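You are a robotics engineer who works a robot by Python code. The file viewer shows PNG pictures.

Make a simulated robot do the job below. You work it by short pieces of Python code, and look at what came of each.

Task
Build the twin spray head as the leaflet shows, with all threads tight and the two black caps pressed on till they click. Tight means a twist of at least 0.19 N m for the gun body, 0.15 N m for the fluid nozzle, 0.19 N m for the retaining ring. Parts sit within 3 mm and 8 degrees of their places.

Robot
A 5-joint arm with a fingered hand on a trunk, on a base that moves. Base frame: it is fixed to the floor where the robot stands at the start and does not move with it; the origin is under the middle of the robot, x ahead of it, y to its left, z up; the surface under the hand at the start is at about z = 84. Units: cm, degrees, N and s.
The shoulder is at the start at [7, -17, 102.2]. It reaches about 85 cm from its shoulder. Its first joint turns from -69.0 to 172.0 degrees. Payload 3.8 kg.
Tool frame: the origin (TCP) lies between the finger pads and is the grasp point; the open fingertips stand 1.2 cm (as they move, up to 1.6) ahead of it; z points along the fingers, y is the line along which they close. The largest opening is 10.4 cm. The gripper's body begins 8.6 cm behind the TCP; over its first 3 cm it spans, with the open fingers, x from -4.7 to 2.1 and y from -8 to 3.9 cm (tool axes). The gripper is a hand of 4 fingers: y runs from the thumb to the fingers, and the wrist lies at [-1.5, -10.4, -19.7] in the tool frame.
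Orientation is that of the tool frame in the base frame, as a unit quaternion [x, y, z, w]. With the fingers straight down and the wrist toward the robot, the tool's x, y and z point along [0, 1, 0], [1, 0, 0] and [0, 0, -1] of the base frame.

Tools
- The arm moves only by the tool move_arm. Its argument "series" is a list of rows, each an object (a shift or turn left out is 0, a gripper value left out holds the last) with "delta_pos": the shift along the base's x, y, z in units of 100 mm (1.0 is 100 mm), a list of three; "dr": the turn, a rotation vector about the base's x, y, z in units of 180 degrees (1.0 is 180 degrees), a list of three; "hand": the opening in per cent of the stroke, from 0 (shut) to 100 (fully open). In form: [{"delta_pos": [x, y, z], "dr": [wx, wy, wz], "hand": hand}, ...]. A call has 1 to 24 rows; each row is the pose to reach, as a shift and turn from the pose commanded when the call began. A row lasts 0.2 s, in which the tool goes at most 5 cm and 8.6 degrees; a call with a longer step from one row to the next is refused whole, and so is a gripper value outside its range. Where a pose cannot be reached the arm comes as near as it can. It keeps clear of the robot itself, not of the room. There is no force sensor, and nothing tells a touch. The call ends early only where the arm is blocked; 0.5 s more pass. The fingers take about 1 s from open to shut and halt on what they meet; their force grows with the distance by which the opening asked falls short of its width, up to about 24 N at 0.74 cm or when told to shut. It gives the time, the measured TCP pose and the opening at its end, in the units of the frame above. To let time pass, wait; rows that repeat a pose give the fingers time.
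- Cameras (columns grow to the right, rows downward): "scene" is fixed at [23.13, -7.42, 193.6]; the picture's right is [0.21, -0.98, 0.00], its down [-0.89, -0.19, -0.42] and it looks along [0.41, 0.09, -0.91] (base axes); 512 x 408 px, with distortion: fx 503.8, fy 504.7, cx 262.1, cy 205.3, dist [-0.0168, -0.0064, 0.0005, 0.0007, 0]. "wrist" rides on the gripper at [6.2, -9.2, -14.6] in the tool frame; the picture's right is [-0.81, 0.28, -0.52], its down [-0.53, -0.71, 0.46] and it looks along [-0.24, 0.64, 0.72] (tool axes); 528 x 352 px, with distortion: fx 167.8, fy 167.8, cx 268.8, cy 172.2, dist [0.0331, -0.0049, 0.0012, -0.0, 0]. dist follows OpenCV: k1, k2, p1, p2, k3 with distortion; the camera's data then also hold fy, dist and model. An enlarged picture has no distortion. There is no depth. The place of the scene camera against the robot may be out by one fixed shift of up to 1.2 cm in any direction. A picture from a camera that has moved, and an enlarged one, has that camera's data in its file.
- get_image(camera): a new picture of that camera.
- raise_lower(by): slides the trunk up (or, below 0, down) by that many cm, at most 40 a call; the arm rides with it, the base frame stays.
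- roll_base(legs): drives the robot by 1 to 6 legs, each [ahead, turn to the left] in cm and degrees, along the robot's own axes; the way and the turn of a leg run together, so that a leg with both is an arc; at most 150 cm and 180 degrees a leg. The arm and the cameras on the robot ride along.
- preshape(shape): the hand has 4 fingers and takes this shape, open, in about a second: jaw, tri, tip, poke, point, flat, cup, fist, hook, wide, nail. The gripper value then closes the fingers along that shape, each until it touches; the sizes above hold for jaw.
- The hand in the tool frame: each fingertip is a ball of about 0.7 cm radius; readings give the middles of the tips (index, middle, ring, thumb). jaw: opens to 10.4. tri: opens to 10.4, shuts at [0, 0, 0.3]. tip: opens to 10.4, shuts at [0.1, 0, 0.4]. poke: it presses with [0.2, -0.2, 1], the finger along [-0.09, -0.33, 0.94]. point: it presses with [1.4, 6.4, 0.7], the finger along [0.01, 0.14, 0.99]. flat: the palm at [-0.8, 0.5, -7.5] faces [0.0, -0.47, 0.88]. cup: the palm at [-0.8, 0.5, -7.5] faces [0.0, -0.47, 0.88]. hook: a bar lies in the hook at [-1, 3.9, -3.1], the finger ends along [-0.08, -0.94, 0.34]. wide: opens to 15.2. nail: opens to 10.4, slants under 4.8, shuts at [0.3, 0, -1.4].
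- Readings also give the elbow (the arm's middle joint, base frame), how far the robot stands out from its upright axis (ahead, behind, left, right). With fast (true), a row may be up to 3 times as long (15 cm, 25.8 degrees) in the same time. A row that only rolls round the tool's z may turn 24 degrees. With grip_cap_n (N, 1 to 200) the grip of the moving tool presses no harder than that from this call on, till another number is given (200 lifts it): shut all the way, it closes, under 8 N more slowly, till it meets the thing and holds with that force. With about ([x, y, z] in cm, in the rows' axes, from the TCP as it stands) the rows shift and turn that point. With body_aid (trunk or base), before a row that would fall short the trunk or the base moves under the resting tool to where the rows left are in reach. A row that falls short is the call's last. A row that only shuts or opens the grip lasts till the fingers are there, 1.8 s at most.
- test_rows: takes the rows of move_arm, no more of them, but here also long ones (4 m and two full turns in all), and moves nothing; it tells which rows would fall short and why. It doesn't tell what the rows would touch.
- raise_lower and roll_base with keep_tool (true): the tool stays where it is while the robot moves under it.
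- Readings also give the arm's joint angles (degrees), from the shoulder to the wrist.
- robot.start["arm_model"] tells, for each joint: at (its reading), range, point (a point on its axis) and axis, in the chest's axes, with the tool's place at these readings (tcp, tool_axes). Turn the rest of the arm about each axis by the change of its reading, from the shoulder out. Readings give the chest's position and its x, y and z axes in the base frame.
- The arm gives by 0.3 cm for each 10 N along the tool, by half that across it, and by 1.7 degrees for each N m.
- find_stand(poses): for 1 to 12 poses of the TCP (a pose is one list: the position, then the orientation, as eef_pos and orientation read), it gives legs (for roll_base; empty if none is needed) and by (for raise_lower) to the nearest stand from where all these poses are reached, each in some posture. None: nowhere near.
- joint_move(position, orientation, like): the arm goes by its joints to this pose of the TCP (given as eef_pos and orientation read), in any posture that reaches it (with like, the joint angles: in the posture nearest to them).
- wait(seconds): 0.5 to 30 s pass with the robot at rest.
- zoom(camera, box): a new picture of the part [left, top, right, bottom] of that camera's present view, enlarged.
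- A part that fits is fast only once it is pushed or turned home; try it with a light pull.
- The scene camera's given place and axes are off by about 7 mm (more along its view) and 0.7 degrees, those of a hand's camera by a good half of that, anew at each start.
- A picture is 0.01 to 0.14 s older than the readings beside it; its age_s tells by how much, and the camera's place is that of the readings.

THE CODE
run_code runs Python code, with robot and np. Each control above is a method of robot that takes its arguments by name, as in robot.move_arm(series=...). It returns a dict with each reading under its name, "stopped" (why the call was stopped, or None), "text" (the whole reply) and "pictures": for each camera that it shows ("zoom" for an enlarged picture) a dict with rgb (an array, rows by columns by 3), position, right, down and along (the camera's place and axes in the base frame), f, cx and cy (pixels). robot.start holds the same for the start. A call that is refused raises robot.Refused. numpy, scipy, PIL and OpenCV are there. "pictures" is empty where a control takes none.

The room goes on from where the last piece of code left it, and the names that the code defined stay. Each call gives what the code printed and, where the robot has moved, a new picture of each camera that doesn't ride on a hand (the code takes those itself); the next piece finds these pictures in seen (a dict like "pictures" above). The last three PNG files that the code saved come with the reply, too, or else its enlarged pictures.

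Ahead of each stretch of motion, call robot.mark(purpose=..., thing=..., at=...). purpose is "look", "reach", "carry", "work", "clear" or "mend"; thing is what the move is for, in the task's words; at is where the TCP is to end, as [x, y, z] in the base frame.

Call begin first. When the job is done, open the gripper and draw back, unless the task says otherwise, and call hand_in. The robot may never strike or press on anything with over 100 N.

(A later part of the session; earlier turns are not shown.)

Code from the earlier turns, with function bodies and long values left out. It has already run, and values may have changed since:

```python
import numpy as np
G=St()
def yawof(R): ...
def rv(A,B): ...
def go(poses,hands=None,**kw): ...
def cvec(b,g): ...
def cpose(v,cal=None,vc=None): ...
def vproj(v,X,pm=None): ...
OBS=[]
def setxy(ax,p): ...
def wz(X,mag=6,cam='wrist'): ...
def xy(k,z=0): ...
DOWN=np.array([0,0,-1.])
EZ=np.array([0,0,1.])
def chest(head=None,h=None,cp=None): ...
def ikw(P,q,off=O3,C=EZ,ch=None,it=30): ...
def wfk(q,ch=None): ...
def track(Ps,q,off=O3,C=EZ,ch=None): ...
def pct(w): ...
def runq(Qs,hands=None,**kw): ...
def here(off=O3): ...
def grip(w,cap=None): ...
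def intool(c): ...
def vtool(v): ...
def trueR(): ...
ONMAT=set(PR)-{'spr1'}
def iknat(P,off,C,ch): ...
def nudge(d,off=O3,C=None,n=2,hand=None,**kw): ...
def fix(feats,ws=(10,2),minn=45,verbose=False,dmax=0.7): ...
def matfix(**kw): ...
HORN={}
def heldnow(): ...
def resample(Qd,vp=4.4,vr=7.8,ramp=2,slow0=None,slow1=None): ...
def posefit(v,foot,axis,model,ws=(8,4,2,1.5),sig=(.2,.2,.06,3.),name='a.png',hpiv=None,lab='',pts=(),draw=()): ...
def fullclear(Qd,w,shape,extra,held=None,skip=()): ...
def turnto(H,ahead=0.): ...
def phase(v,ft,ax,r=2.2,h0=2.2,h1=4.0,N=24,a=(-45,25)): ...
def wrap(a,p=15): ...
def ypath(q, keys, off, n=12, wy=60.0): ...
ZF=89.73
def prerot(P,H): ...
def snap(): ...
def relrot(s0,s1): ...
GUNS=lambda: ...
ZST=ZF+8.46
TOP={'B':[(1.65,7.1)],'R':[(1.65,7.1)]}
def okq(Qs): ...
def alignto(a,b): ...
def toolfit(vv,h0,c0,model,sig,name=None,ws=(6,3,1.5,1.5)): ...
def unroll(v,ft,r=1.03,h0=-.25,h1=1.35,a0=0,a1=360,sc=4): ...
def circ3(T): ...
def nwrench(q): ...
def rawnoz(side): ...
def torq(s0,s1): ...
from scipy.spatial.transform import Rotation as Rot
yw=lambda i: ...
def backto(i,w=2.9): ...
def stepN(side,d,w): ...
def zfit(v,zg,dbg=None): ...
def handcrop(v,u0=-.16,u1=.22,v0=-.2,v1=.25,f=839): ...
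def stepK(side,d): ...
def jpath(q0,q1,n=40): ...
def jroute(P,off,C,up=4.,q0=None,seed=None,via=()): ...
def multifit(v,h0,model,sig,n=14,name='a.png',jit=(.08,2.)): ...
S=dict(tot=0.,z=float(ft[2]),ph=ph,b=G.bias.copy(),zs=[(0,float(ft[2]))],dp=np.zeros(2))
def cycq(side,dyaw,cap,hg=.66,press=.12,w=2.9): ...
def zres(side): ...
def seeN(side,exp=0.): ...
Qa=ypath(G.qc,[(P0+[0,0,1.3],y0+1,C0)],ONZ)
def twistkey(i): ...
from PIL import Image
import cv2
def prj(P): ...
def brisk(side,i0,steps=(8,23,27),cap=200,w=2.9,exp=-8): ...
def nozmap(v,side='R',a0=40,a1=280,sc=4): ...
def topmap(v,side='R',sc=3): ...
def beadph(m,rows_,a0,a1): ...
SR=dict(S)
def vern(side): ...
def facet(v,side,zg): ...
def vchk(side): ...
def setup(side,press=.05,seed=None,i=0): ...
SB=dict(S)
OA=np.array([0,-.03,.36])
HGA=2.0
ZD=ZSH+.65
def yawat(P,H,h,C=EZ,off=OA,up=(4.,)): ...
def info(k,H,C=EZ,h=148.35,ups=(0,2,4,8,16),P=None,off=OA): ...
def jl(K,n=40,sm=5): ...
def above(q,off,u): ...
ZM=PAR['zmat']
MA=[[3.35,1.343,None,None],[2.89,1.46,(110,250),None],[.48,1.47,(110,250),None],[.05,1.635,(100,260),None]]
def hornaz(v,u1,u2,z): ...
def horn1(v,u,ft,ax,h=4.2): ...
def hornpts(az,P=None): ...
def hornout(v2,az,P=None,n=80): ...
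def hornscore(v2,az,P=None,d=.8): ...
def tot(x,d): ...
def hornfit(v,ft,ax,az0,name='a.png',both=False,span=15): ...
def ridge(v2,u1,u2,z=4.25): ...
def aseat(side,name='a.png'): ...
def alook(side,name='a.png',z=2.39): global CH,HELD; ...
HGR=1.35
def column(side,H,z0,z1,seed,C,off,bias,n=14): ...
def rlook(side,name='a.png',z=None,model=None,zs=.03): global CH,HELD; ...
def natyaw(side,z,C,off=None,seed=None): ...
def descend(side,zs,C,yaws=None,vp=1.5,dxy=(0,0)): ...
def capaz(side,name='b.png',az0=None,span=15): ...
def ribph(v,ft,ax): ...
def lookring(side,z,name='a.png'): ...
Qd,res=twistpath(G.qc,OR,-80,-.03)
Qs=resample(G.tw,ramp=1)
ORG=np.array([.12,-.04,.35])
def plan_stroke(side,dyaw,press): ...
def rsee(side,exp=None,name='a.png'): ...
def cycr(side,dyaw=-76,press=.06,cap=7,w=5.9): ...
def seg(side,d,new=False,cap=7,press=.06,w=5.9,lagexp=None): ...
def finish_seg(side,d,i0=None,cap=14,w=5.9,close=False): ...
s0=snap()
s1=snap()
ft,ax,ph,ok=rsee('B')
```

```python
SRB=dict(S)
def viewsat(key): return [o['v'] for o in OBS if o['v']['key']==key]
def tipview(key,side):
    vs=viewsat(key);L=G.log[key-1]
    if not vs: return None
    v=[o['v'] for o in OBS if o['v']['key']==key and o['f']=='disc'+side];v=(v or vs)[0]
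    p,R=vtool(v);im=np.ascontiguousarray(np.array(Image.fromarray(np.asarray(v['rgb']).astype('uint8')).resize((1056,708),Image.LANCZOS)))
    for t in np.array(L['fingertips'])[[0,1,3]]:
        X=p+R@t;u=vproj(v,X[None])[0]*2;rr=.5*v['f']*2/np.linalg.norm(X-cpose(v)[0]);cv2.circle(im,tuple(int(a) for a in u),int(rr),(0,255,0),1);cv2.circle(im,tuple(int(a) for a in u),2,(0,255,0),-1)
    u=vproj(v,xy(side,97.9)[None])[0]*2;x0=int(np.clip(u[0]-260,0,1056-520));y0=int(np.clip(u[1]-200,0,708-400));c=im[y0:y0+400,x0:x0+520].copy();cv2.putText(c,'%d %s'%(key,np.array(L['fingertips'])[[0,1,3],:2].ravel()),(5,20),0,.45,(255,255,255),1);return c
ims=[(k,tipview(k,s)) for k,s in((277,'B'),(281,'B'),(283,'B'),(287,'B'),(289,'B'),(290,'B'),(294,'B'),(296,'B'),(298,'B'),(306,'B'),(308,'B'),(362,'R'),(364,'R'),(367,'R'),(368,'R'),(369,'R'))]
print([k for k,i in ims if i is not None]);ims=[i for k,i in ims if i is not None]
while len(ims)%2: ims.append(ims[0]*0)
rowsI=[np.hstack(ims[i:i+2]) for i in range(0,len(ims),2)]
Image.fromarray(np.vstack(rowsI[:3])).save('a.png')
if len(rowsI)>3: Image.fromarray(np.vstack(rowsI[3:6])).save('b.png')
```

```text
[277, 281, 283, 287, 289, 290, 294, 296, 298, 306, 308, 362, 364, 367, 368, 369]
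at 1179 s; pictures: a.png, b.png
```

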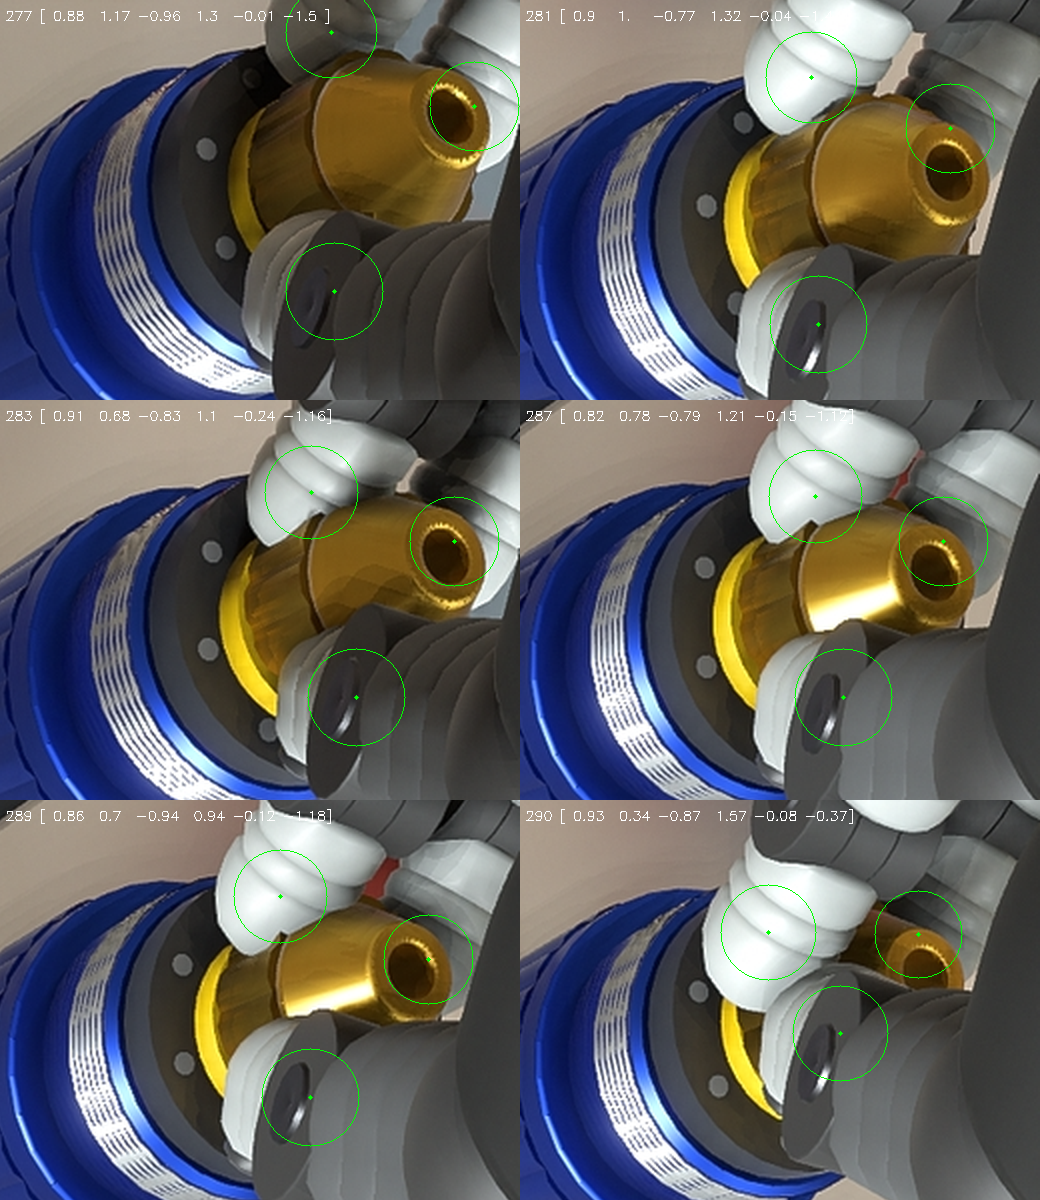

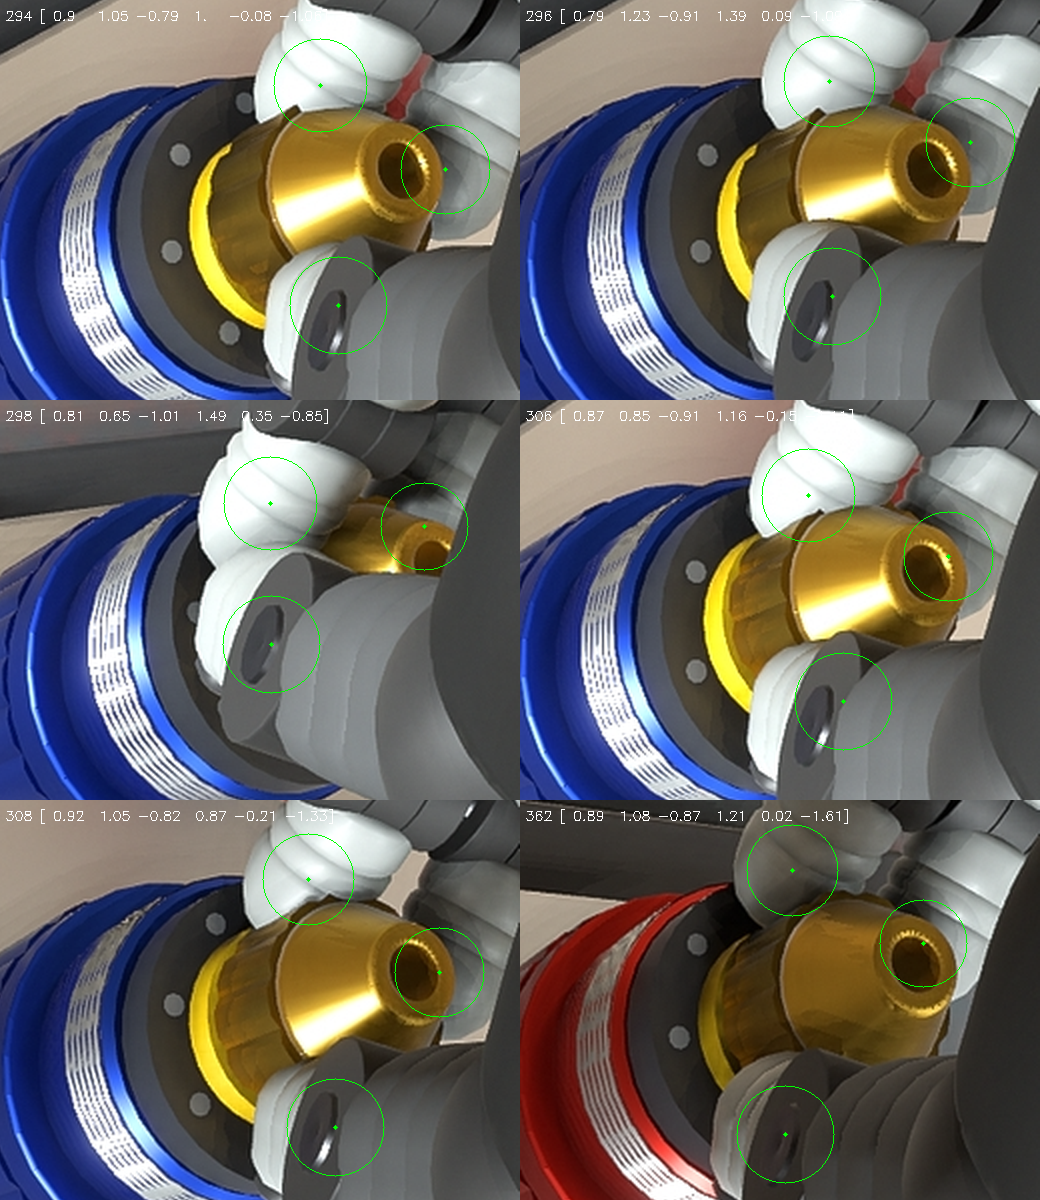

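```python
prev=None
for side,keys,t0 in(('B',list(range(276,312)),None),('R',list(range(361,376)),None)):
  for k in keys:
    v=[o['v'] for o in OBS if o['v']['key']==k and o['f']=='disc'+side];L=G.log[k-1];T=np.array(L['fingertips'])[[0,1,3]]
    y=yawof(Rot.from_quat(L['orientation']).as_matrix())
    if not v: print(k,L['time_s'],'yaw %.0f'%y,'op',L['opening'],'no view');continue
    try:
        z,f1_,a1,f2_,a2,ph=facet(v[0],side,ZST-.97);p,R=vtool(v[0]);c=R.T@(xy(side,97.85)-p)
        print(side,k,L['time_s'],'yaw %.0f'%y,'op %.1f'%L['opening'],'rib',ph,'facet %.1f(%.0f) %.1f(%.0f)'%(f1_,a1,f2_,a2),'z~%.0f'%((z+.585)*3600),'c',c.round(2),'rho',np.linalg.norm(T[:,:2]-c[:2],axis=1).round(2),'ang',np.degrees(np.arctan2(T[:,1]-c[1],T[:,0]-c[0])).round())
    except Exception as e: print(k,e)
```

```text
B 276 751.4 yaw -54 op 3.0 rib (21.5, 0.99) facet -0.3(10) 1.4(3) z~-1289 c [0.07 0.02 0.38] rho [2.19 2.35 2.35] ang [ 68. 113. -92.]
B 277 755.5 yaw -134 op 1.3 rib (7.5, 1.0) facet -4.5(14) -5.0(23) z~-1379 c [0.06 0.03 0.32] rho [1.41 1.63 1.53] ang [ 54. 129. -93.]
B 278 759.4 yaw -54 op 3.1 rib (8.0, 1.0) facet 5.0(14) -4.2(4) z~-1376 c [-0.11 -0.03  0.42] rho [2.45 2.34 2.18] ang [ 65. 109. -89.]
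B 279 761.6 yaw -75 op 1.5 rib (28.1, 0.77) facet -2.4(18) -1.8(4) z~-1404 c [-0.16  0.01  0.23] rho [1.44 1.48 1.45] ang [ 48. 125. -85.]
B 280 762.7 yaw -87 op 1.4 rib (17.5, 1.0) facet -3.8(16) -3.3(7) z~-1431 c [-0.16 -0.    0.25] rho [1.45 1.49 1.44] ang [ 48. 124. -85.]
B 281 763.9 yaw -98 op 1.4 rib (8.3, 1.0) facet -2.5(11) 0.6(12) z~-1424 c [-0.12  0.02  0.26] rho [1.41 1.45 1.46] ang [ 44. 117. -87.]
B 282 764.8 yaw -109 op 1.3 rib (26.3, 1.0) facet -2.6(13) 0.0(11) z~-1420 c [-0.12  0.07  0.25] rho [1.28 1.54 1.21] ang [ 39. 121. -84.]
B 283 765.6 yaw -120 op 0.7 rib (27.3, 1.0) facet -0.6(14) 0.3(10) z~-1420 c [ 0.   -0.02  0.31] rho [1.15 1.4  1.16] ang [  38.  127. -102.]
B 284 767.3 yaw -120 op 2.9 rib (28.0, 1.0) facet -0.8(9) 1.4(15) z~-1404 c [-0.07  0.13  0.22] rho [2.3  2.2  2.39] ang [ 65. 109. -93.]
B 285 770.2 yaw -54 op 2.9 rib (28.3, 0.99) facet -1.3(14) 0.9(5) z~-1394 c [-0.05  0.12  0.45] rho [2.14 2.22 2.38] ang [ 65. 110. -93.]
B 286 771.9 yaw -68 op 1.2 rib (27.1, 0.99) facet -2.0(11) -0.5(5) z~-1437 c [-0.02  0.07  0.35] rho [1.4  1.61 1.43] ang [ 48. 125. -94.]
B 287 773.0 yaw -80 op 1.0 rib (23.3, 0.99) facet 5.2(11) -4.0(3) z~-1437 c [-0.06  0.02  0.43] rho [1.16 1.39 1.15] ang [ 41. 122. -95.]
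B 288 774.3 yaw -80 op 2.8 rib (22.8, 1.0) facet 4.6(18) -5.2(8) z~-1417 c [-0.06 -0.01  0.42] rho [2.3  2.38 2.22] ang [ 64. 111. -91.]
B 289 775.8 yaw -80 op 0.9 rib (23.9, 0.96) facet -4.9(12) -4.1(3) z~-1406 c [-0.15  0.04  0.51] rho [1.21 1.19 1.22] ang [ 33. 131. -89.]
B 290 776.9 yaw -92 op 0.6 rib (19.9, 0.71) facet 3.9(12) -2.1(1) z~-1527 c [-0.44  0.52  0.82] rho [1.38 1.13 0.96] ang [ -8. 112. -68.]
B 291 778.4 yaw -92 op 3.3 rib (13.7, 0.99) facet -4.5(22) -3.0(8) z~-1425 c [-0.05  0.06  0.44] rho [2.34 2.36 2.37] ang [ 67. 111. -89.]
B 292 780.0 yaw -66 op 3.1 rib (12.9, 1.0) facet -5.0(14) -3.1(8) z~-1444 c [0.09 0.12 0.48] rho [2.23 2.36 2.43] ang [ 70. 115. -92.]
B 293 781.5 yaw -66 op 1.4 rib (13.3, 1.0) facet -4.9(11) -3.2(5) z~-1422 c [0.07 0.09 0.47] rho [1.5  1.63 1.63] ang [ 59. 133. -92.]
B 294 782.3 yaw -74 op 1.1 rib (17.3, 1.0) facet -0.2(17) 1.3(5) z~-1449 c [0.3  0.04 0.5 ] rho [1.17 1.46 1.16] ang [  59.  139. -109.]
B 295 783.7 yaw -74 op 2.9 rib (17.3, 1.0) facet 0.2(13) 1.8(8) z~-1426 c [0.1  0.14 0.4 ] rho [2.16 2.22 2.45] ang [ 68. 117. -94.]
B 296 785.0 yaw -74 op 1.6 rib (19.1, 0.96) facet 2.0(18) 3.2(4) z~-1423 c [0.07 0.16 0.45] rho [1.29 1.57 1.25] ang [ 56. 129. -89.]
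B 297 787.4 yaw -53 op 2.9 rib (19.9, 1.0) facet 1.9(11) 2.7(3) z~-1405 c [-0.06  0.02  0.15] rho [2.32 2.25 2.27] ang [ 69. 109. -88.]
B 298 788.9 yaw -52 op 1.1 rib (26.5, 1.0) facet 1.5(1) 1.8(2) z~-1457 c [-0.53  0.28  0.5 ] rho [1.39 1.31 1.43] ang [ 16. 112. -52.]
B 299 790.5 yaw -53 op 2.9 rib (21.9, 1.0) facet 4.0(12) 5.0(3) z~-1393 c [-0.06  0.07  0.17] rho [2.37 2.29 2.32] ang [ 64. 110. -88.]
B 300 791.0 yaw -57 op 3.0 rib (21.9, 0.99) facet 3.8(13) 5.5(6) z~-1410 c [-0.1   0.09  0.21] rho [2.38 2.27 2.33] ang [ 63. 109. -87.]
B 301 793.9 yaw -93 op 1.4 rib (16.6, 1.0) facet -0.5(13) 1.1(5) z~-1422 c [-0.08  0.18  0.65] rho [1.31 1.52 1.39] ang [ 44. 124. -84.]
B 302 795.1 yaw -93 op 3.2 rib (15.5, 1.0) facet -2.8(18) -0.6(8) z~-1404 c [-0.04  0.09  0.26] rho [2.31 2.26 2.24] ang [ 68. 111. -89.]
B 303 796.5 yaw -65 op 3.1 rib (15.1, 1.0) facet -3.0(18) -1.4(7) z~-1391 c [ 0.05 -0.    0.36] rho [2.19 2.38 2.15] ang [ 66. 112. -91.]
B 304 798.0 yaw -65 op 1.3 rib (19.8, 1.0) facet 3.2(11) 4.0(5) z~-1413 c [0.02 0.02 0.38] rho [1.34 1.46 1.31] ang [ 53. 124. -96.]
B 305 798.7 yaw -71 op 1.1 rib (20.5, 1.0) facet 3.3(12) 4.7(5) z~-1397 c [0.   0.01 0.41] rho [1.3  1.46 1.21] ang [ 52. 129. -90.]
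B 306 799.6 yaw -79 op 1.1 rib (29.1, 1.0) facet 0.1(14) -0.1(2) z~-1418 c [ 0.06 -0.01  0.29] rho [1.18 1.52 1.12] ang [  47.  130. -101.]
B 307 800.3 yaw -87 op 1.0 rib (23.4, 1.0) facet -5.5(14) -4.6(5) z~-1408 c [ 0.11 -0.02  0.3 ] rho [1.16 1.53 1.26] ang [ 49. 130. -97.]
B 308 801.2 yaw -95 op 0.8 rib (27.9, 0.99) facet -0.4(14) 0.4(4) z~-1428 c [ 0.22 -0.09  0.3 ] rho [1.34 1.42 1.31] ang [  58.  137. -109.]
B 309 801.7 yaw -95 op 0.9 rib (27.9, 0.99) facet -0.1(15) 1.6(6) z~-1416 c [ 0.21 -0.07  0.31] rho [1.25 1.39 1.33] ang [  57.  138. -108.]
B 310 802.2 yaw -95 op 0.9 rib (28.1, 0.98) facet -0.3(15) 0.9(4) z~-1417 c [ 0.21 -0.07  0.31] rho [1.25 1.39 1.33] ang [  57.  138. -108.]
B 311 803.5 yaw -95 op 3.0 rib (30.0, 1.0) facet 0.6(16) 2.2(7) z~-1413 c [ 0.06 -0.08  0.22] rho [2.44 2.39 2.17] ang [ 71. 114. -93.]
R 361 965.6 yaw -71 op 3.0 rib (26.7, 1.0) facet -2.6(8) -1.3(9) z~-1324 c [-0.05 -0.05  0.42] rho [2.39 2.26 2.23] ang [ 67. 111. -90.]
R 362 968.9 yaw -129 op 1.4 rib (2.3, 1.0) facet -1.8(19) 0.9(15) z~-1370 c [-0.06 -0.03  0.33] rho [1.46 1.48 1.59] ang [ 49. 123. -87.]
R 363 972.4 yaw -71 op 3.1 rib (1.6, 0.99) facet -1.3(12) -1.0(4) z~-1387 c [-0.14 -0.05  0.39] rho [2.41 2.35 2.09] ang [ 65. 109. -89.]
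R 364 975.1 yaw -142 op 0.7 rib (15.8, 1.0) facet 1.5(0) -2.5(0) z~-1448 c [-0.14 -0.51  0.46] rho [1.8  1.38 1.46] ang [ 56. 126.  53.]
R 365 976.9 yaw -139 op 3.1 rib (13.5, 1.0) facet -0.6(15) 1.4(15) z~-1476 c [-0.14  0.09  3.02] rho [2.38 2.18 2.34] ang [ 64. 110. -88.]
R 366 979.7 yaw -90 op 3.1 rib (14.1, 1.0) facet -0.7(9) 1.3(8) z~-1449 c [-0.11 -0.02  0.42] rho [2.47 2.3  2.23] ang [ 66. 110. -89.]
R 367 981.2 yaw -90 op 1.4 rib (14.5, 1.0) facet -0.0(10) 0.7(3) z~-1459 c [-0.13  0.01  0.43] rho [1.46 1.67 1.53] ang [ 49. 120. -81.]
R 368 981.9 yaw -96 op 1.3 rib (14.1, 1.0) facet -0.7(8) 1.0(5) z~-1499 c [-0.15 -0.04  0.36] rho [1.54 1.5  1.61] ang [ 46. 120. -87.]
R 369 982.6 yaw -102 op 1.1 rib (11.4, 0.99) facet -3.3(10) -1.1(11) z~-1474 c [-0.12  0.07  0.58] rho [1.32 1.32 1.28] ang [ 36. 131. -79.]
R 370 983.9 yaw -102 op 2.8 rib (4.4, 1.0) facet 1.4(9) 2.9(6) z~-1472 c [-0.08 -0.01  0.35] rho [2.33 2.27 2.36] ang [ 65. 111. -89.]
R 371 985.8 yaw -71 op 2.6 rib (3.7, 1.0) facet 1.2(7) 2.8(7) z~-1454 c [0.02 0.1  0.34] rho [2.13 2.14 2.27] ang [ 64. 116. -90.]
R 372 987.9 yaw -129 op 1.7 rib (19.4, 0.61) facet -5.0(15) -3.6(10) z~-1487 c [ 0.06 -0.11  0.53] rho [2.   2.06 0.72] ang [  58.  119. -113.]
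R 373 988.7 yaw -129 op 2.9 rib (19.3, 0.52) facet -5.5(13) -3.2(15) z~-1466 c [0.05 0.01 0.3 ] rho [2.33 2.37 2.43] ang [ 69. 115. -91.]
374 990.3 yaw -99 op 2.82 no view
R 375 992.2 yaw -126 op 2.5 rib (21.6, 0.81) facet -3.0(15) -1.5(12) z~-1460 c [-0.07 -0.13  0.21] rho [2.46 2.46 2.19] ang [ 67. 111. -88.]
at 1179 s; pictures: none, as the robot has not moved
```

```python
print([(round(float(a)),round(b-ZST,3)) for a,b in SR['zs']]);print([(round(float(a)),round(b-ZST,3)) for a,b in SB['zs']])
def zscan(v,side,zs):
    out=[]
    for zg in zs:
        x,r=zfit3(side,v,ZST+zg);out.append(round(float(x[5]),3))
    return out
for k in range(320,346):
    v=[o['v'] for o in OBS if o['v']['key']==k and o['f']=='discR'];L=G.log[k-1];y=yawof(Rot.from_quat(L['orientation']).as_matrix())
    if not v: print(k,'no view',L['eef_pos'][2],L['opening']);continue
    zg=-.585-max(0,k-323)//2*.02
    try:
        z,f1_,a1,f2_,a2,ph=facet(v[0],'R',ZST+zg);print(k,L['time_s'],'yaw %.0f op %.1f'%(y,L['opening']),'z %.3f'%z,zscan(v[0],'R',(zg-.04,zg+.04)),'rib',ph,'facet %.1f %.1f'%(f1_,f2_))
    except Exception as e: print(k,e)
```

```text
[(0, -0.593), (-64, -0.649), (-134, -0.672), (-190, -0.652), (-259, -0.72), (-326, -0.691), (-390, -0.717), (-444, -0.77), (-521, -0.749), (-596, -0.811), (-669, -0.769), (-741, -0.822), (-815, -0.835), (-887, -0.867), (-958, -0.883), (-1031, -0.882), (-1103, -0.932), (-1174, -0.944), (-1245, -0.962), (-1317, -0.977), (-1372, -1.007)]
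[(0, -0.581), (-58, -0.576), (-128, -0.614), (-201, -0.633), (-274, -0.667), (-348, -0.706), (-418, -0.706), (-488, -0.73), (-560, -0.716), (-633, -0.785), (-704, -0.775), (-777, -0.803), (-852, -0.86), (-923, -0.872), (-996, -0.874), (-1066, -0.893), (-1140, -0.957), (-1215, -0.962), (-1286, -0.969), (-1360, -1.022)]
320 821.6 yaw -68 op 1.3 z -0.623 [-0.626, -0.49] rib (9.3, 1.0) facet 2.5 -1.5
321 822.9 yaw -68 op 1.4 z -0.450 [-0.493, -0.45] rib (24.9, 0.98) facet -0.9 -0.0
322 no view 98.91 2.88
323 825.8 yaw -73 op 2.9 z -0.583 [-0.583, -0.582] rib (23.7, 1.0) facet -1.7 -0.6
324 829.7 yaw -149 op 1.2 z -0.606 [-0.606, -0.606] rib (19.4, 1.0) facet 2.1 3.6
325 833.6 yaw -73 op 2.9 z -0.607 [-0.607, -0.607] rib (20.0, 1.0) facet 1.8 3.4
326 836.9 yaw -148 op 1.3 z -0.627 [-0.627, -0.627] rib (9.7, 0.99) facet -0.9 0.7
327 840.8 yaw -72 op 3.0 z -0.627 [-0.627, -0.627] rib (9.9, 1.0) facet -1.2 0.5
328 844.4 yaw -136 op 1.3 z -0.635 [-0.635, -0.636] rib (13.3, 0.99) facet 0.2 1.3
329 848.1 yaw -72 op 3.0 z -0.637 [-0.636, -0.636] rib (13.7, 1.0) facet -0.7 0.9
330 851.8 yaw -147 op 1.1 z -0.658 [-0.658, -0.658] rib (4.3, 0.66) facet -1.5 -0.3
331 855.7 yaw -71 op 3.0 z -0.663 [-0.663, -0.663] rib (4.5, 0.99) facet -2.3 -1.3
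332 859.0 yaw -133 op 1.3 z -0.666 [-0.666, -0.666] rib (29.6, 1.0) facet 0.5 2.2
333 862.3 yaw -71 op 2.9 z -0.678 [-0.678, -0.678] rib (28.0, 1.0) facet -0.8 -0.1
334 866.2 yaw -148 op 1.4 z -0.696 [-0.696, -0.696] rib (23.2, 0.98) facet 3.5 5.3
335 869.9 yaw -72 op 3.0 z -0.695 [-0.695, -0.695] rib (23.6, 1.0) facet 1.8 3.1
336 873.0 yaw -134 op 1.5 z -0.712 [-0.712, -0.712] rib (29.7, 1.0) facet 4.7 -5.5
337 876.5 yaw -72 op 3.1 z -0.713 [-0.713, -0.712] rib (29.7, 1.0) facet 4.0 5.0
338 880.0 yaw -148 op 1.6 z -0.733 [-0.733, -0.732] rib (12.7, 0.93) facet -5.0 -4.3
339 883.9 yaw -72 op 3.1 z -0.729 [-0.729, -0.729] rib (12.7, 1.0) facet 5.4 -4.0
340 887.8 yaw -148 op 1.3 z -0.755 [-0.755, -0.755] rib (26.9, 0.99) facet -2.0 -0.1
341 891.5 yaw -72 op 3.0 z -0.751 [-0.751, -0.752] rib (27.8, 1.0) facet -1.7 -0.9
342 894.8 yaw -148 op 1.2 z -0.774 [-0.774, -0.774] rib (13.8, 0.65) facet 3.4 5.5
343 898.5 yaw -71 op 3.0 z -0.762 [-0.762, -0.762] rib (14.3, 1.0) facet 3.4 5.0
344 902.4 yaw -148 op 1.0 z -0.794 [-0.794, -0.794] rib (2.4, 1.0) facet -0.1 1.1
345 906.2 yaw -71 op 2.7 z -0.794 [-0.794, -0.794] rib (2.8, 0.99) facet -0.6 0.3
at 1179 s; pictures: none, as the robot has not moved
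```

```python
def bodyph(k,side):
    v=[o['v'] for o in OBS if o['v']['key']==k and o['f']=='disc'+side]
    if not v: return None
    v=v[0];p,R=vtool(v)
    return 'yaw %.0f'%yawof(R),phase(v,xy(side,ZF),EZ),phase(v,xy(side,ZF),EZ,h0=2.6,h1=4.6,a=(-35,15))
for side,keys in(('B',(185,186,187,250,266,276,278,284,285,297,303,311,377,378,379,381,383)),('R',(323,345,361,363,365,366,370,371,373,375))):
    for k in keys: print(side,k,G.log[k-1]['time_s'],bodyph(k,side))
```

```text
B 185 513.6 None
B 186 517.3 None
B 187 518.2 None
B 250 650.0 ('yaw -55', (np.float64(13.5), np.float64(0.58)), (np.float64(13.5), np.float64(0.48)))
B 266 711.5 ('yaw -54', (np.float64(13.4), np.float64(0.63)), (np.float64(13.4), np.float64(0.53)))
B 276 751.4 ('yaw -54', (np.float64(13.2), np.float64(0.62)), (np.float64(13.2), np.float64(0.52)))
B 278 759.4 ('yaw -54', (np.float64(13.6), np.float64(0.63)), (np.float64(13.6), np.float64(0.52)))
B 284 767.3 ('yaw -120', (np.float64(13.3), np.float64(0.39)), (np.float64(13.3), np.float64(0.21)))
B 285 770.2 ('yaw -54', (np.float64(13.1), np.float64(0.64)), (np.float64(13.1), np.float64(0.52)))
B 297 787.4 ('yaw -53', (np.float64(13.4), np.float64(0.65)), (np.float64(13.4), np.float64(0.54)))
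B 303 796.5 ('yaw -65', (np.float64(13.4), np.float64(0.54)), (np.float64(13.6), np.float64(0.41)))
B 311 803.5 ('yaw -95', (np.float64(13.6), np.float64(0.39)), (np.float64(13.4), np.float64(0.21)))
B 377 995.8 ('yaw -70', (np.float64(13.7), np.float64(0.55)), (np.float64(14.0), np.float64(0.44)))
B 378 997.4 ('yaw -52', (np.float64(13.4), np.float64(0.65)), (np.float64(13.3), np.float64(0.58)))
B 379 1000.4 ('yaw -126', (np.float64(13.7), np.float64(0.37)), (np.float64(13.6), np.float64(0.17)))
B 381 1005.6 ('yaw -115', (np.float64(13.9), np.float64(0.39)), (np.float64(13.8), np.float64(0.25)))
B 383 1011.1 ('yaw -115', (np.float64(13.2), np.float64(0.4)), (np.float64(13.1), np.float64(0.3)))
R 323 825.8 ('yaw -74', (np.float64(6.1), np.float64(0.39)), (np.float64(5.6), np.float64(0.2)))
R 345 906.2 ('yaw -71', (np.float64(6.1), np.float64(0.4)), (np.float64(5.9), np.float64(0.27)))
R 361 965.6 ('yaw -71', (np.float64(6.2), np.float64(0.4)), (np.float64(6.2), np.float64(0.25)))
R 363 972.4 ('yaw -71', (np.float64(6.1), np.float64(0.41)), (np.float64(5.9), np.float64(0.29)))
R 365 976.9 ('yaw -139', (np.float64(5.9), np.float64(0.44)), (np.float64(5.8), np.float64(0.31)))
R 366 979.7 ('yaw -90', (np.float64(6.0), np.float64(0.44)), (np.float64(6.0), np.float64(0.26)))
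R 370 983.9 ('yaw -102', (np.float64(6.2), np.float64(0.44)), (np.float64(6.0), np.float64(0.23)))
R 371 985.8 ('yaw -71', (np.float64(6.1), np.float64(0.42)), (np.float64(6.0), np.float64(0.28)))
R 373 988.7 ('yaw -129', (np.float64(6.1), np.float64(0.47)), (np.float64(6.1), np.float64(0.33)))
R 375 992.2 ('yaw -126', (np.float64(6.1), np.float64(0.49)), (np.float64(6.1), np.float64(0.37)))
at 1179 s; pictures: none, as the robot has not moved
```

```python
TOP['B']=TOP['B']+[(2.26,7.9)]
print([ (L['time_s'],L['opening'],L['fingertips']) for L in G.log if L.get('shape')=='tip'][:8])
G.bias=np.array([.12,.15,.28]);HR=19.3
P1=here(ORG)+[0,0,4.5];P2=prerot(xy('R',ZD+HGA+4.5),HR);print(here(ORG),P2,yawof(G.cmd[1]))
ch=chest(HR);qtR=iknat(xy('R',ZD+HGA+4.5)-G.bias,OA,EZ,ch);qgR=iknat(xy('R',ZD+HGA)-G.bias,OA,EZ,ch);print(qtR.round(),yawof(wfk(qtR,ch)[1]),qgR.round(),yawof(wfk(qgR,ch)[1]))
Qa=ypath(G.qc,[(here(ORG)+[0,0,3.5],-108,S['C']),(here(ORG)+[0,0,6.6],-104,S['C'])],ORG)
Qd=jl([G.qc,Qa[len(Qa)//2],Qa[-1],qtR]);print(fullclear(Qd,5.9,'tri',GUNS()))
Qs=resample(Qd,ramp=1);print(len(Qs),okq(Qs)['text'][:30])
```

```text
[(74.2, 9.21, [[0.1, 5.81, 0.2], [-0.94, -0.51, -4.28], [-2.5, -0.63, -5.51], [0.09, -5.92, 0.19]]), (82.9, 1.17, [[0.05, 1.38, 0.37], [-0.81, -0.3, -4.72], [-2.5, -0.63, -5.51], [0.05, -1.51, 0.28]]), (84.2, 0.12, [[0.13, 0.72, 0.41], [-0.83, -0.25, -5.1], [-2.48, -0.54, -5.94], [0.06, -0.69, 0.26]]), (88.1, 0.04, [[0.16, 0.71, 0.37], [-0.98, -0.28, -5.86], [-2.46, -0.47, -6.52], [0.06, -0.69, 0.26]]), (89.5, 0.04, [[0.16, 0.71, 0.37], [-0.98, -0.28, -5.86], [-2.46, -0.47, -6.52], [0.06, -0.69, 0.26]]), (90.9, 0.04, [[0.16, 0.71, 0.37], [-0.98, -0.28, -5.86], [-2.46, -0.47, -6.52], [0.06, -0.69, 0.26]]), (92.6, 1.99, [[0.02, 1.69, 0.35], [-0.8, -0.5, -4.85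], [-2.47, -0.75, -5.67], [-0.04, -1.79, 0.32]]), (95.9, 1.4, [[-0.01, 1.53, 0.41], [-0.87, -0.4, -4.63], [-2.47, -0.63, -5.49], [0.0, -1.63, 0.34]])]
[60.716 -6.698 96.411] [ 62.474  -8.284 103.33 ] -112.36180051464126
[   9.   38.   87. -100.   92.] -79.8929319105942 [  4.  37.  85. -84.  83.] -65.06093058765632
Traceback (most recent call last):
  File "code343", line 6, in <module>
    Qa=ypath(G.qc,[(here(ORG)+[0,0,3.5],-108,S['C']),(here(ORG)+[0,0,6.6],-104,S['C'])],ORG)
  File "code124", line 28, in ypath
    if not inlim(Q[0],1): raise RuntimeError(f'limit {Q[0]}')
                          ^^^^^^^^^^^^^^^^^^^^^^^^^^^^^^^^^^^
RuntimeError: limit [  18.842   32.144   74.228 -114.043  116.867]
at 1179 s; pictures: none, as the robot has not moved
```

```python
Qa=ypath(G.qc,[(here(ORG)+[0,0,3.3],-100,S['C']),(here(ORG)+[0,0,6.6],-88,cvec(1.5,0))],ORG)
Qd=jl([G.qc,Qa[len(Qa)//2],Qa[-1],qtR]);cl=fullclear(Qd,5.9,'tri',GUNS());print(cl)
Qs=resample(Qd,ramp=1);t=okq(Qs)['text'];print(len(Qs),t[:30]);assert t.startswith('every') and min(c[0] for c in cl.values())>.2
robot.mark(purpose='clear',thing='retaining ring',at=[float(x) for x in wfk(Qs[-1])[0]])
runq(Qs,[pct(5.9)]*(len(Qs)-2)+[pct(4.4)]*2)
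fix(['discB','discR']);v=wz(xy('B',ZD+2.3),5);ft,ax=posefit(v,xy('B',ZD-.08),EZ,MA[:2]+[[3.35,.494,None,None]],sig=(.03,.03,.1,.5),name=None);hornfit(v,ft,ax,G.pax,name='b.png',both=True)
robot.mark(purpose='mend',thing='fluid nozzle',at=[float(x) for x in xy('R',ZD+2.4)])
turnto(HR);ft,ax=aseat('R')
```

```text
{'gunB': (0.37, 0.0), 'gunR': (3.03, 0.15)}
8 every row is in reach
fingerti
fix [('discB', 0.2)] no ['discR']
bias [0.103 0.149 0.383] rot [ 0.01  0.16 -0.58] q-qc [ 0.71 -0.   -0.22 -0.78  0.03] vc [-0.03 -0.03 -0.01]
 moved [-0.009  0.023 -0.048] piv [-0.012  0.016 -0.048] axis [-0.001 -0.002  1.   ] tilt 0.1 inliers [15, 56, 4] []
horn az -103.4  off line 0.5 score 6.05/5.03
base [  1.14   16.75  148.328] 19.51 t 1182.3 q-qc [ 0.81 -0.1  -0.32 -0.78  0.03]
fix [('discR', 0.2)] no ['discB']
bias [0.229 0.016 0.405] rot [ 0.12  0.16 -0.63] q-qc [ 0.81 -0.1  -0.32 -0.78  0.03] vc [-0.12 -0.05 -0.01]
 moved [0.063 0.026 0.023] piv [0.065 0.026 0.023] axis [ 0.002 -0.     1.   ] tilt 0.1 inliers [47, 27, 58, 55] []
foot [0.063 0.026 0.023]
horn az -103.9  off line 0.0 score 8.75/5.99
at 1182 s; pictures: scene, a.png, b.png
```

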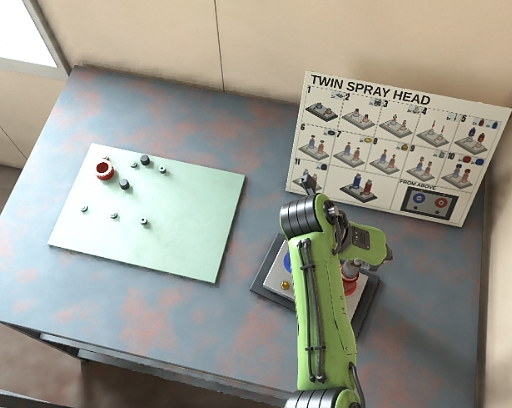

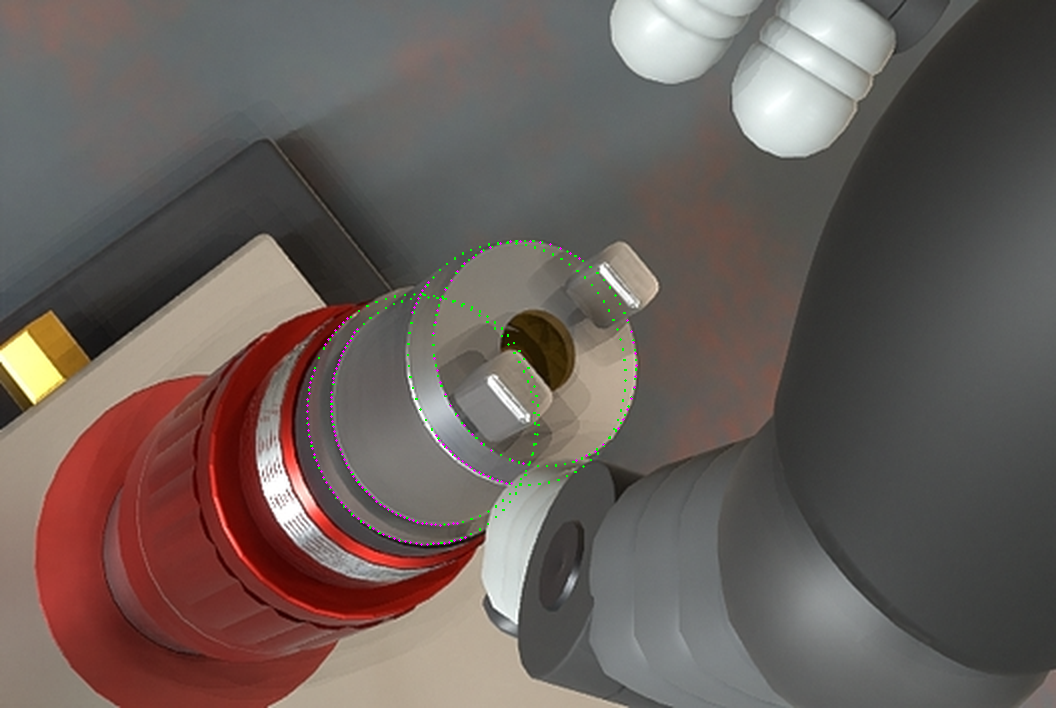

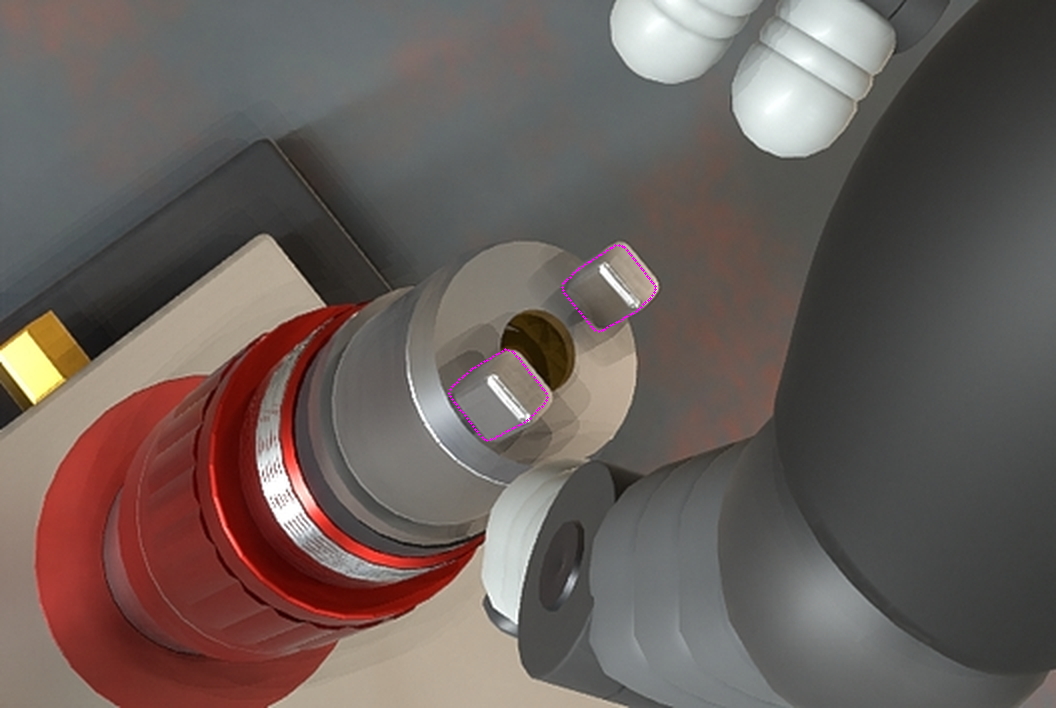

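```python
G.bias=np.array([.08,.1,.25]);Pg=xy('R',ZD-.08+HGA)+[.03,.02,0]
qg,e=ikw(Pg-G.bias,qgR,OA,EZ);yg=yawof(wfk(qg)[1]);qm,e=ikw(Pg-G.bias+[0,0,2.3],qg,OA,EZ)
Qd=ypath(G.qc,[(Pg+[0,0,2.3],yawof(wfk(qm)[1]),EZ),(Pg,yg,EZ)],OA);runq(resample(Qd,vp=2.2,ramp=1));grip(0,7)
fix(['discB','discR']);v=wz(xy('R',ZD+2.3),4.5);HELD,CH=multifit(v,intool(xy('R',ZD-.08)),MA,(.15,.15,.03,1.5));ft,ax=heldnow();print(HELD,CH,ft-xy('R',ZD-.08),ax);azR=hornfit(v,ft,ax,76,name='b.png');yR=yawof(trueR());print(yR)
PARK=np.array([60.,16.5,ZM])
qup=ikw(G.cmd[0]+G.cmd[1]@OA+[0,0,4.],G.qc,OA,G.cmd[1].T@DOWN)[0];Qup=track([G.cmd[0]+G.cmd[1]@OA+[0,0,z] for z in np.linspace(0,4,14)],G.qc,OA,G.cmd[1].T@DOWN)
qp=iknat(PARK+[0,0,.6]-G.bias,HELD,CH,chest());qp2=iknat(PARK+[0,0,5]-G.bias,HELD,CH,chest());qv=iknat(np.array([53.5,-8,101.5]),HELD,CH,chest());qv2=iknat(np.array([55,3,100]),HELD,CH,chest())
print(qp,qp2,qv,qv2)
```

```text
opening 2.17 [[0.91, 1.64, 0.46], [-0.8, 1.8, 0.4], [-2.5, -0.7, -6.0], [-0.03, -2.1, 0.3]]
fix [('discR', 0.3)] no ['discB']
bias [ 0.223 -0.002  0.321] rot [ 0.15 -0.08 -0.53] q-qc [ 0.7  -0.07 -0.13 -0.63  0.12] vc [-0.07 -0.02 -0.06]
[(np.int64(138), array([-0.09, -0.05]), array([-0.016,  0.009])), (np.int64(137), array([-0.09, -0.05]), array([-0.016,  0.01 ])), (np.int64(135), array([-0.09, -0.05]), array([-0.018,  0.008])), (np.int64(134), array([-0.09, -0.06]), array([-0.017,  0.008]))]
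[-0.084 -0.06   2.408] [-0.017  0.009  1.   ] [ 0.088 -0.082  0.024] [0.011 0.012 1.   ]
horn az 74.0  off line -2.1 score 5.66/4.38
-66.8588320852508
[ 13.65    3.767  63.923 -41.256   7.809] [ 11.631   4.117  75.784 -51.132   8.437] [ -5.358  34.651 110.82  -91.537  73.784] [ -2.041  21.462 110.153 -77.692  39.579]
at 1185 s; pictures: scene, a.png, b.png
```

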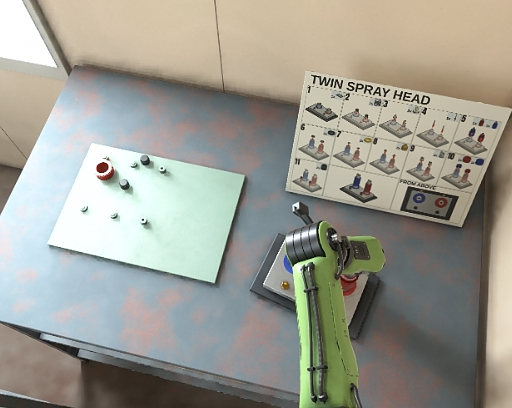

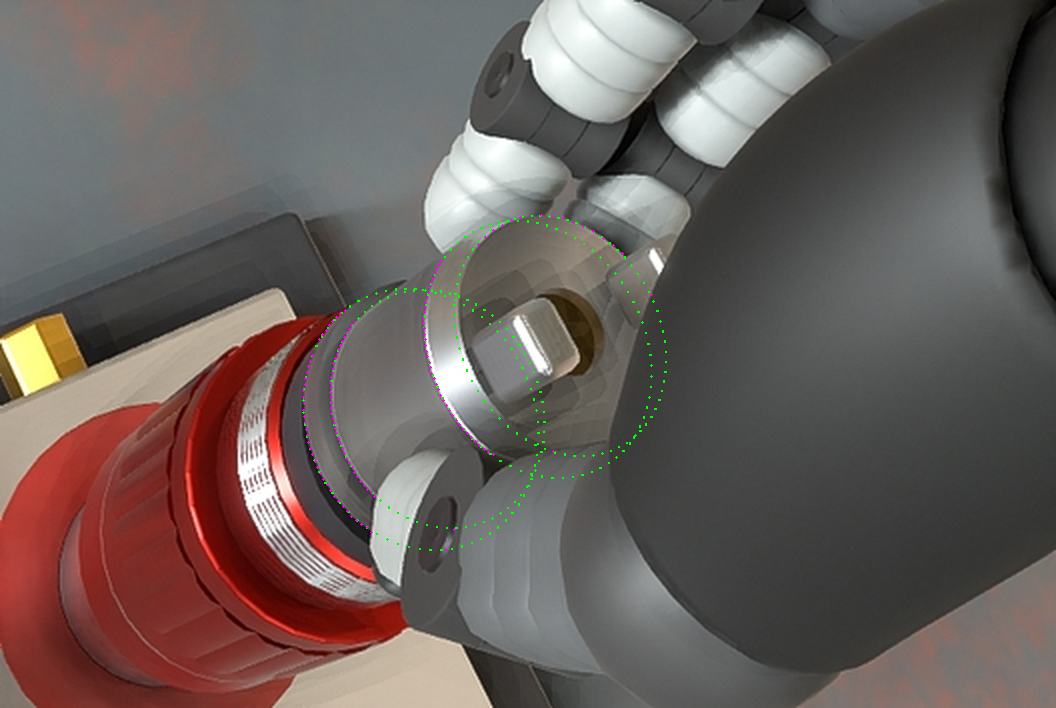

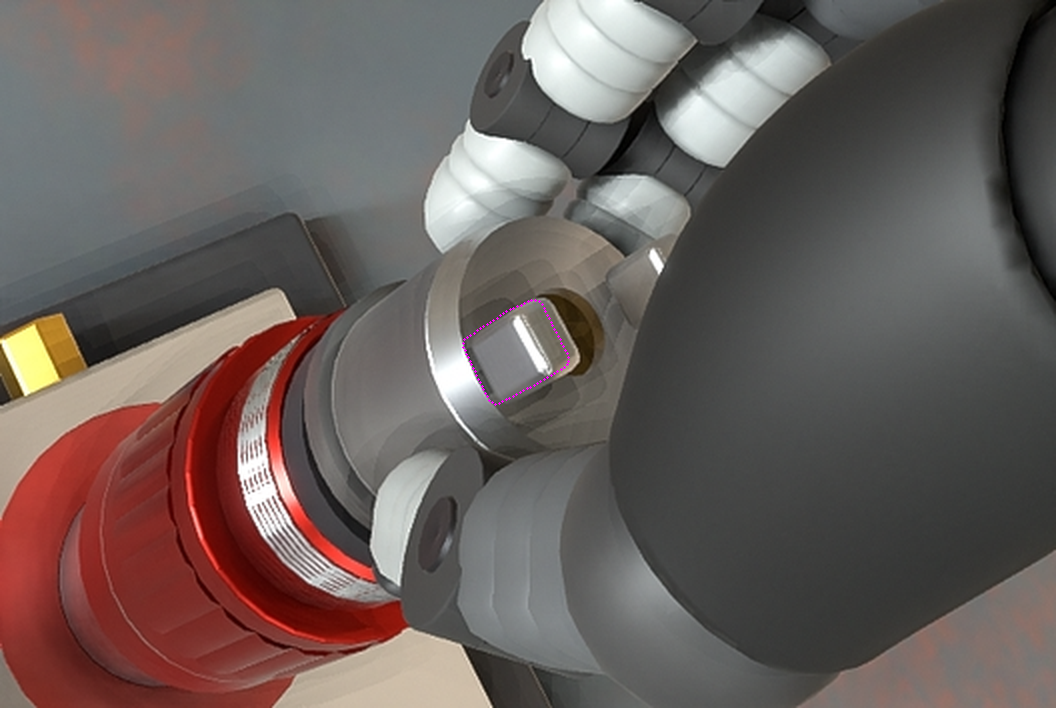

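```python
TOPR=list(TOP['R']);TOP['R']=TOP['R'][:4];G.bias=np.array([.1,.15,.22])
qv=iknat(np.array([55,-8,102.2]),HELD,CH,chest());qv2=iknat(np.array([56.5,3,100]),HELD,CH,chest());qp=iknat(PARK+[0,0,.45]-G.bias,HELD,CH,chest())
Qd=jl([G.qc,Qup[6],Qup[-1],qv,qv2,qp2,qp],sm=4);cl=fullclear(Qd[14:],2.9,'tri',GUNS(),held=[(1.,1.5)]);print(cl)
Qs=resample(Qd,slow0=(1.,.9),slow1=(1,.8));t=okq(Qs)['text'];print(len(Qs),t[:30]);assert t.startswith('every') and cl.get('gunB',(9,))[0]>1
robot.mark(purpose='mend',thing='air cap',at=[float(x) for x in PARK+[0,0,2.4]])
runq(Qs);matfix(minn=50);ft,ax=heldnow();v=wz(ft+ax*2,4.5);HELD,CH=toolfit(v,HELD,CH,MA,(.15,.15,.03,3),name='a.png');ft,ax=heldnow();print(HELD,CH,ft-PARK,ax)
```

```text
{'gunR': (-0.57, 0.0), 'table': (0.28, 1.0), 'gunB': (2.03, 0.33)}
19 every row is in reach
fingerti
fix [('ringRI', 0.2), ('cap1C', 0.7)] no []
bias [0.231 0.031 0.298] rot [ 0.03  0.38 -0.6 ] q-qc [ 0.68  0.08 -0.26 -0.82  0.55] vc [-0.01  0.04  0.09]
[-0.078 -0.041  2.426] [-0.02   0.001  1.   ] [ 0.131 -0.108  0.51 ] [0.013 0.004 1.   ]
at 1190 s; pictures: scene, a.png
```

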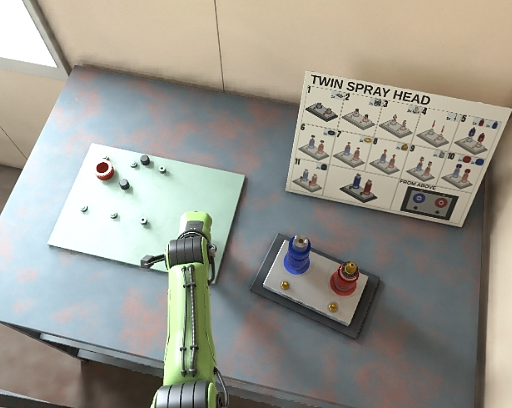

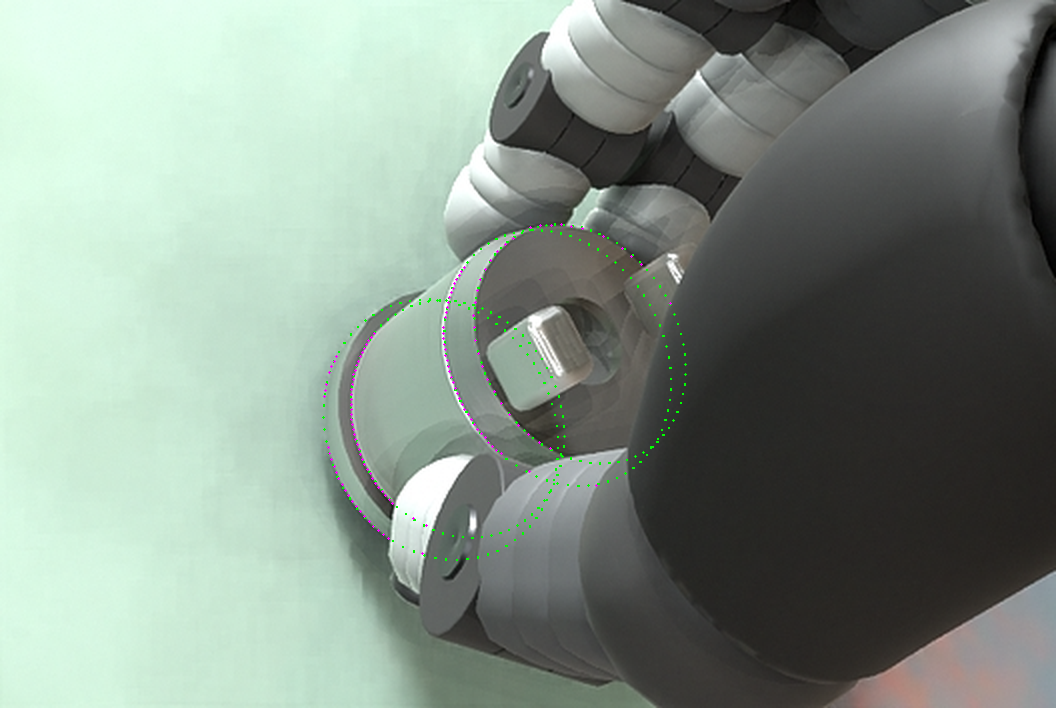

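```python
nudge([0,0,-.55],n=2);ft,ax=heldnow();PARKq=G.qc.copy();PARKp=ft*[1,1,0]+[0,0,ZM]
C=G.cmd[1].T@DOWN;P0=G.cmd[0]+G.cmd[1]@OA
Qd=track([P0+[0,0,z] for z in np.linspace(0,4.6,20)],G.qc,OA,C);Qs=resample(Qd,vp=2.4,ramp=1)
go([G.cmd]+[wfk(q) for q in Qs],[pct(4.4)]*(len(Qs)+1));G.qc=Qs[-1].copy()
matfix(minn=50);v=wz(PARKp+[0,0,2.4],5);PARKp,ax=posefit(v,PARKp,EZ,MA,sig=(.2,.2,.02,.3));azP=hornfit(v,PARKp,ax,76+yawof(trueR())-yR,name='b.png',both=True)
setxy('air1',PARKp);HORN['air1']=azP;ONMAT.add('air1');print(PARKp)
OTP=np.array([.07,-.03,.35]);CN=cvec(1.75,0);G.bias=np.array([.12,.08,.27]);PN=xy('R',ZST-1.0+.62)
qn,e=ikw(PN-G.bias,qgR,OTP,CN);qn1,e=ikw(PN-G.bias+[0,0,3.4],qn,OTP,CN);print(qn.round(),yawof(wfk(qn)[1]),qn1.round(),e)
qv=iknat(np.array([55,-8,102.5]),OTP,EZ,chest());qv2=iknat(np.array([56.5,3,100]),OTP,EZ,chest())
Qd=jl([G.qc,qp2*.5+qv2*.5,qv2,qv,qn1],sm=6);print(fullclear(Qd,3.2,'tri',GUNS()));Qs=resample(Qd);print(len(Qs),okq(Qs)['text'][:30])
```

```text
fix [('ringRI', 0.3), ('cap1C', 0.5)] no []
bias [ 0.239 -0.075  0.355] rot [-0.12  0.26 -0.41] q-qc [ 0.62  0.18  0.   -0.89  0.3 ] vc [-0.06  0.03  0.01]
 moved [-0.125 -0.028  0.01 ] piv [-0.124 -0.031  0.01 ] axis [ 0.001 -0.001  1.   ] tilt 0.1 inliers [50, 44, 60, 52] []
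horn az 151.7  off line 75.6 score 10.74/6.53
[60.067 16.341 84.712]
[  6.  35.  80. -86.  88.] -72.31836032934206 [ 11.  36.  81. -99.  97.] 2.033422465633118e-06
{'gunR': (0.94, 0.93), 'gunB': (0.95, 0.65), 'air1': (1.58, 0.0)}
17 every row is in reach
fingerti
at 1193 s; pictures: scene, a.png, b.png
```

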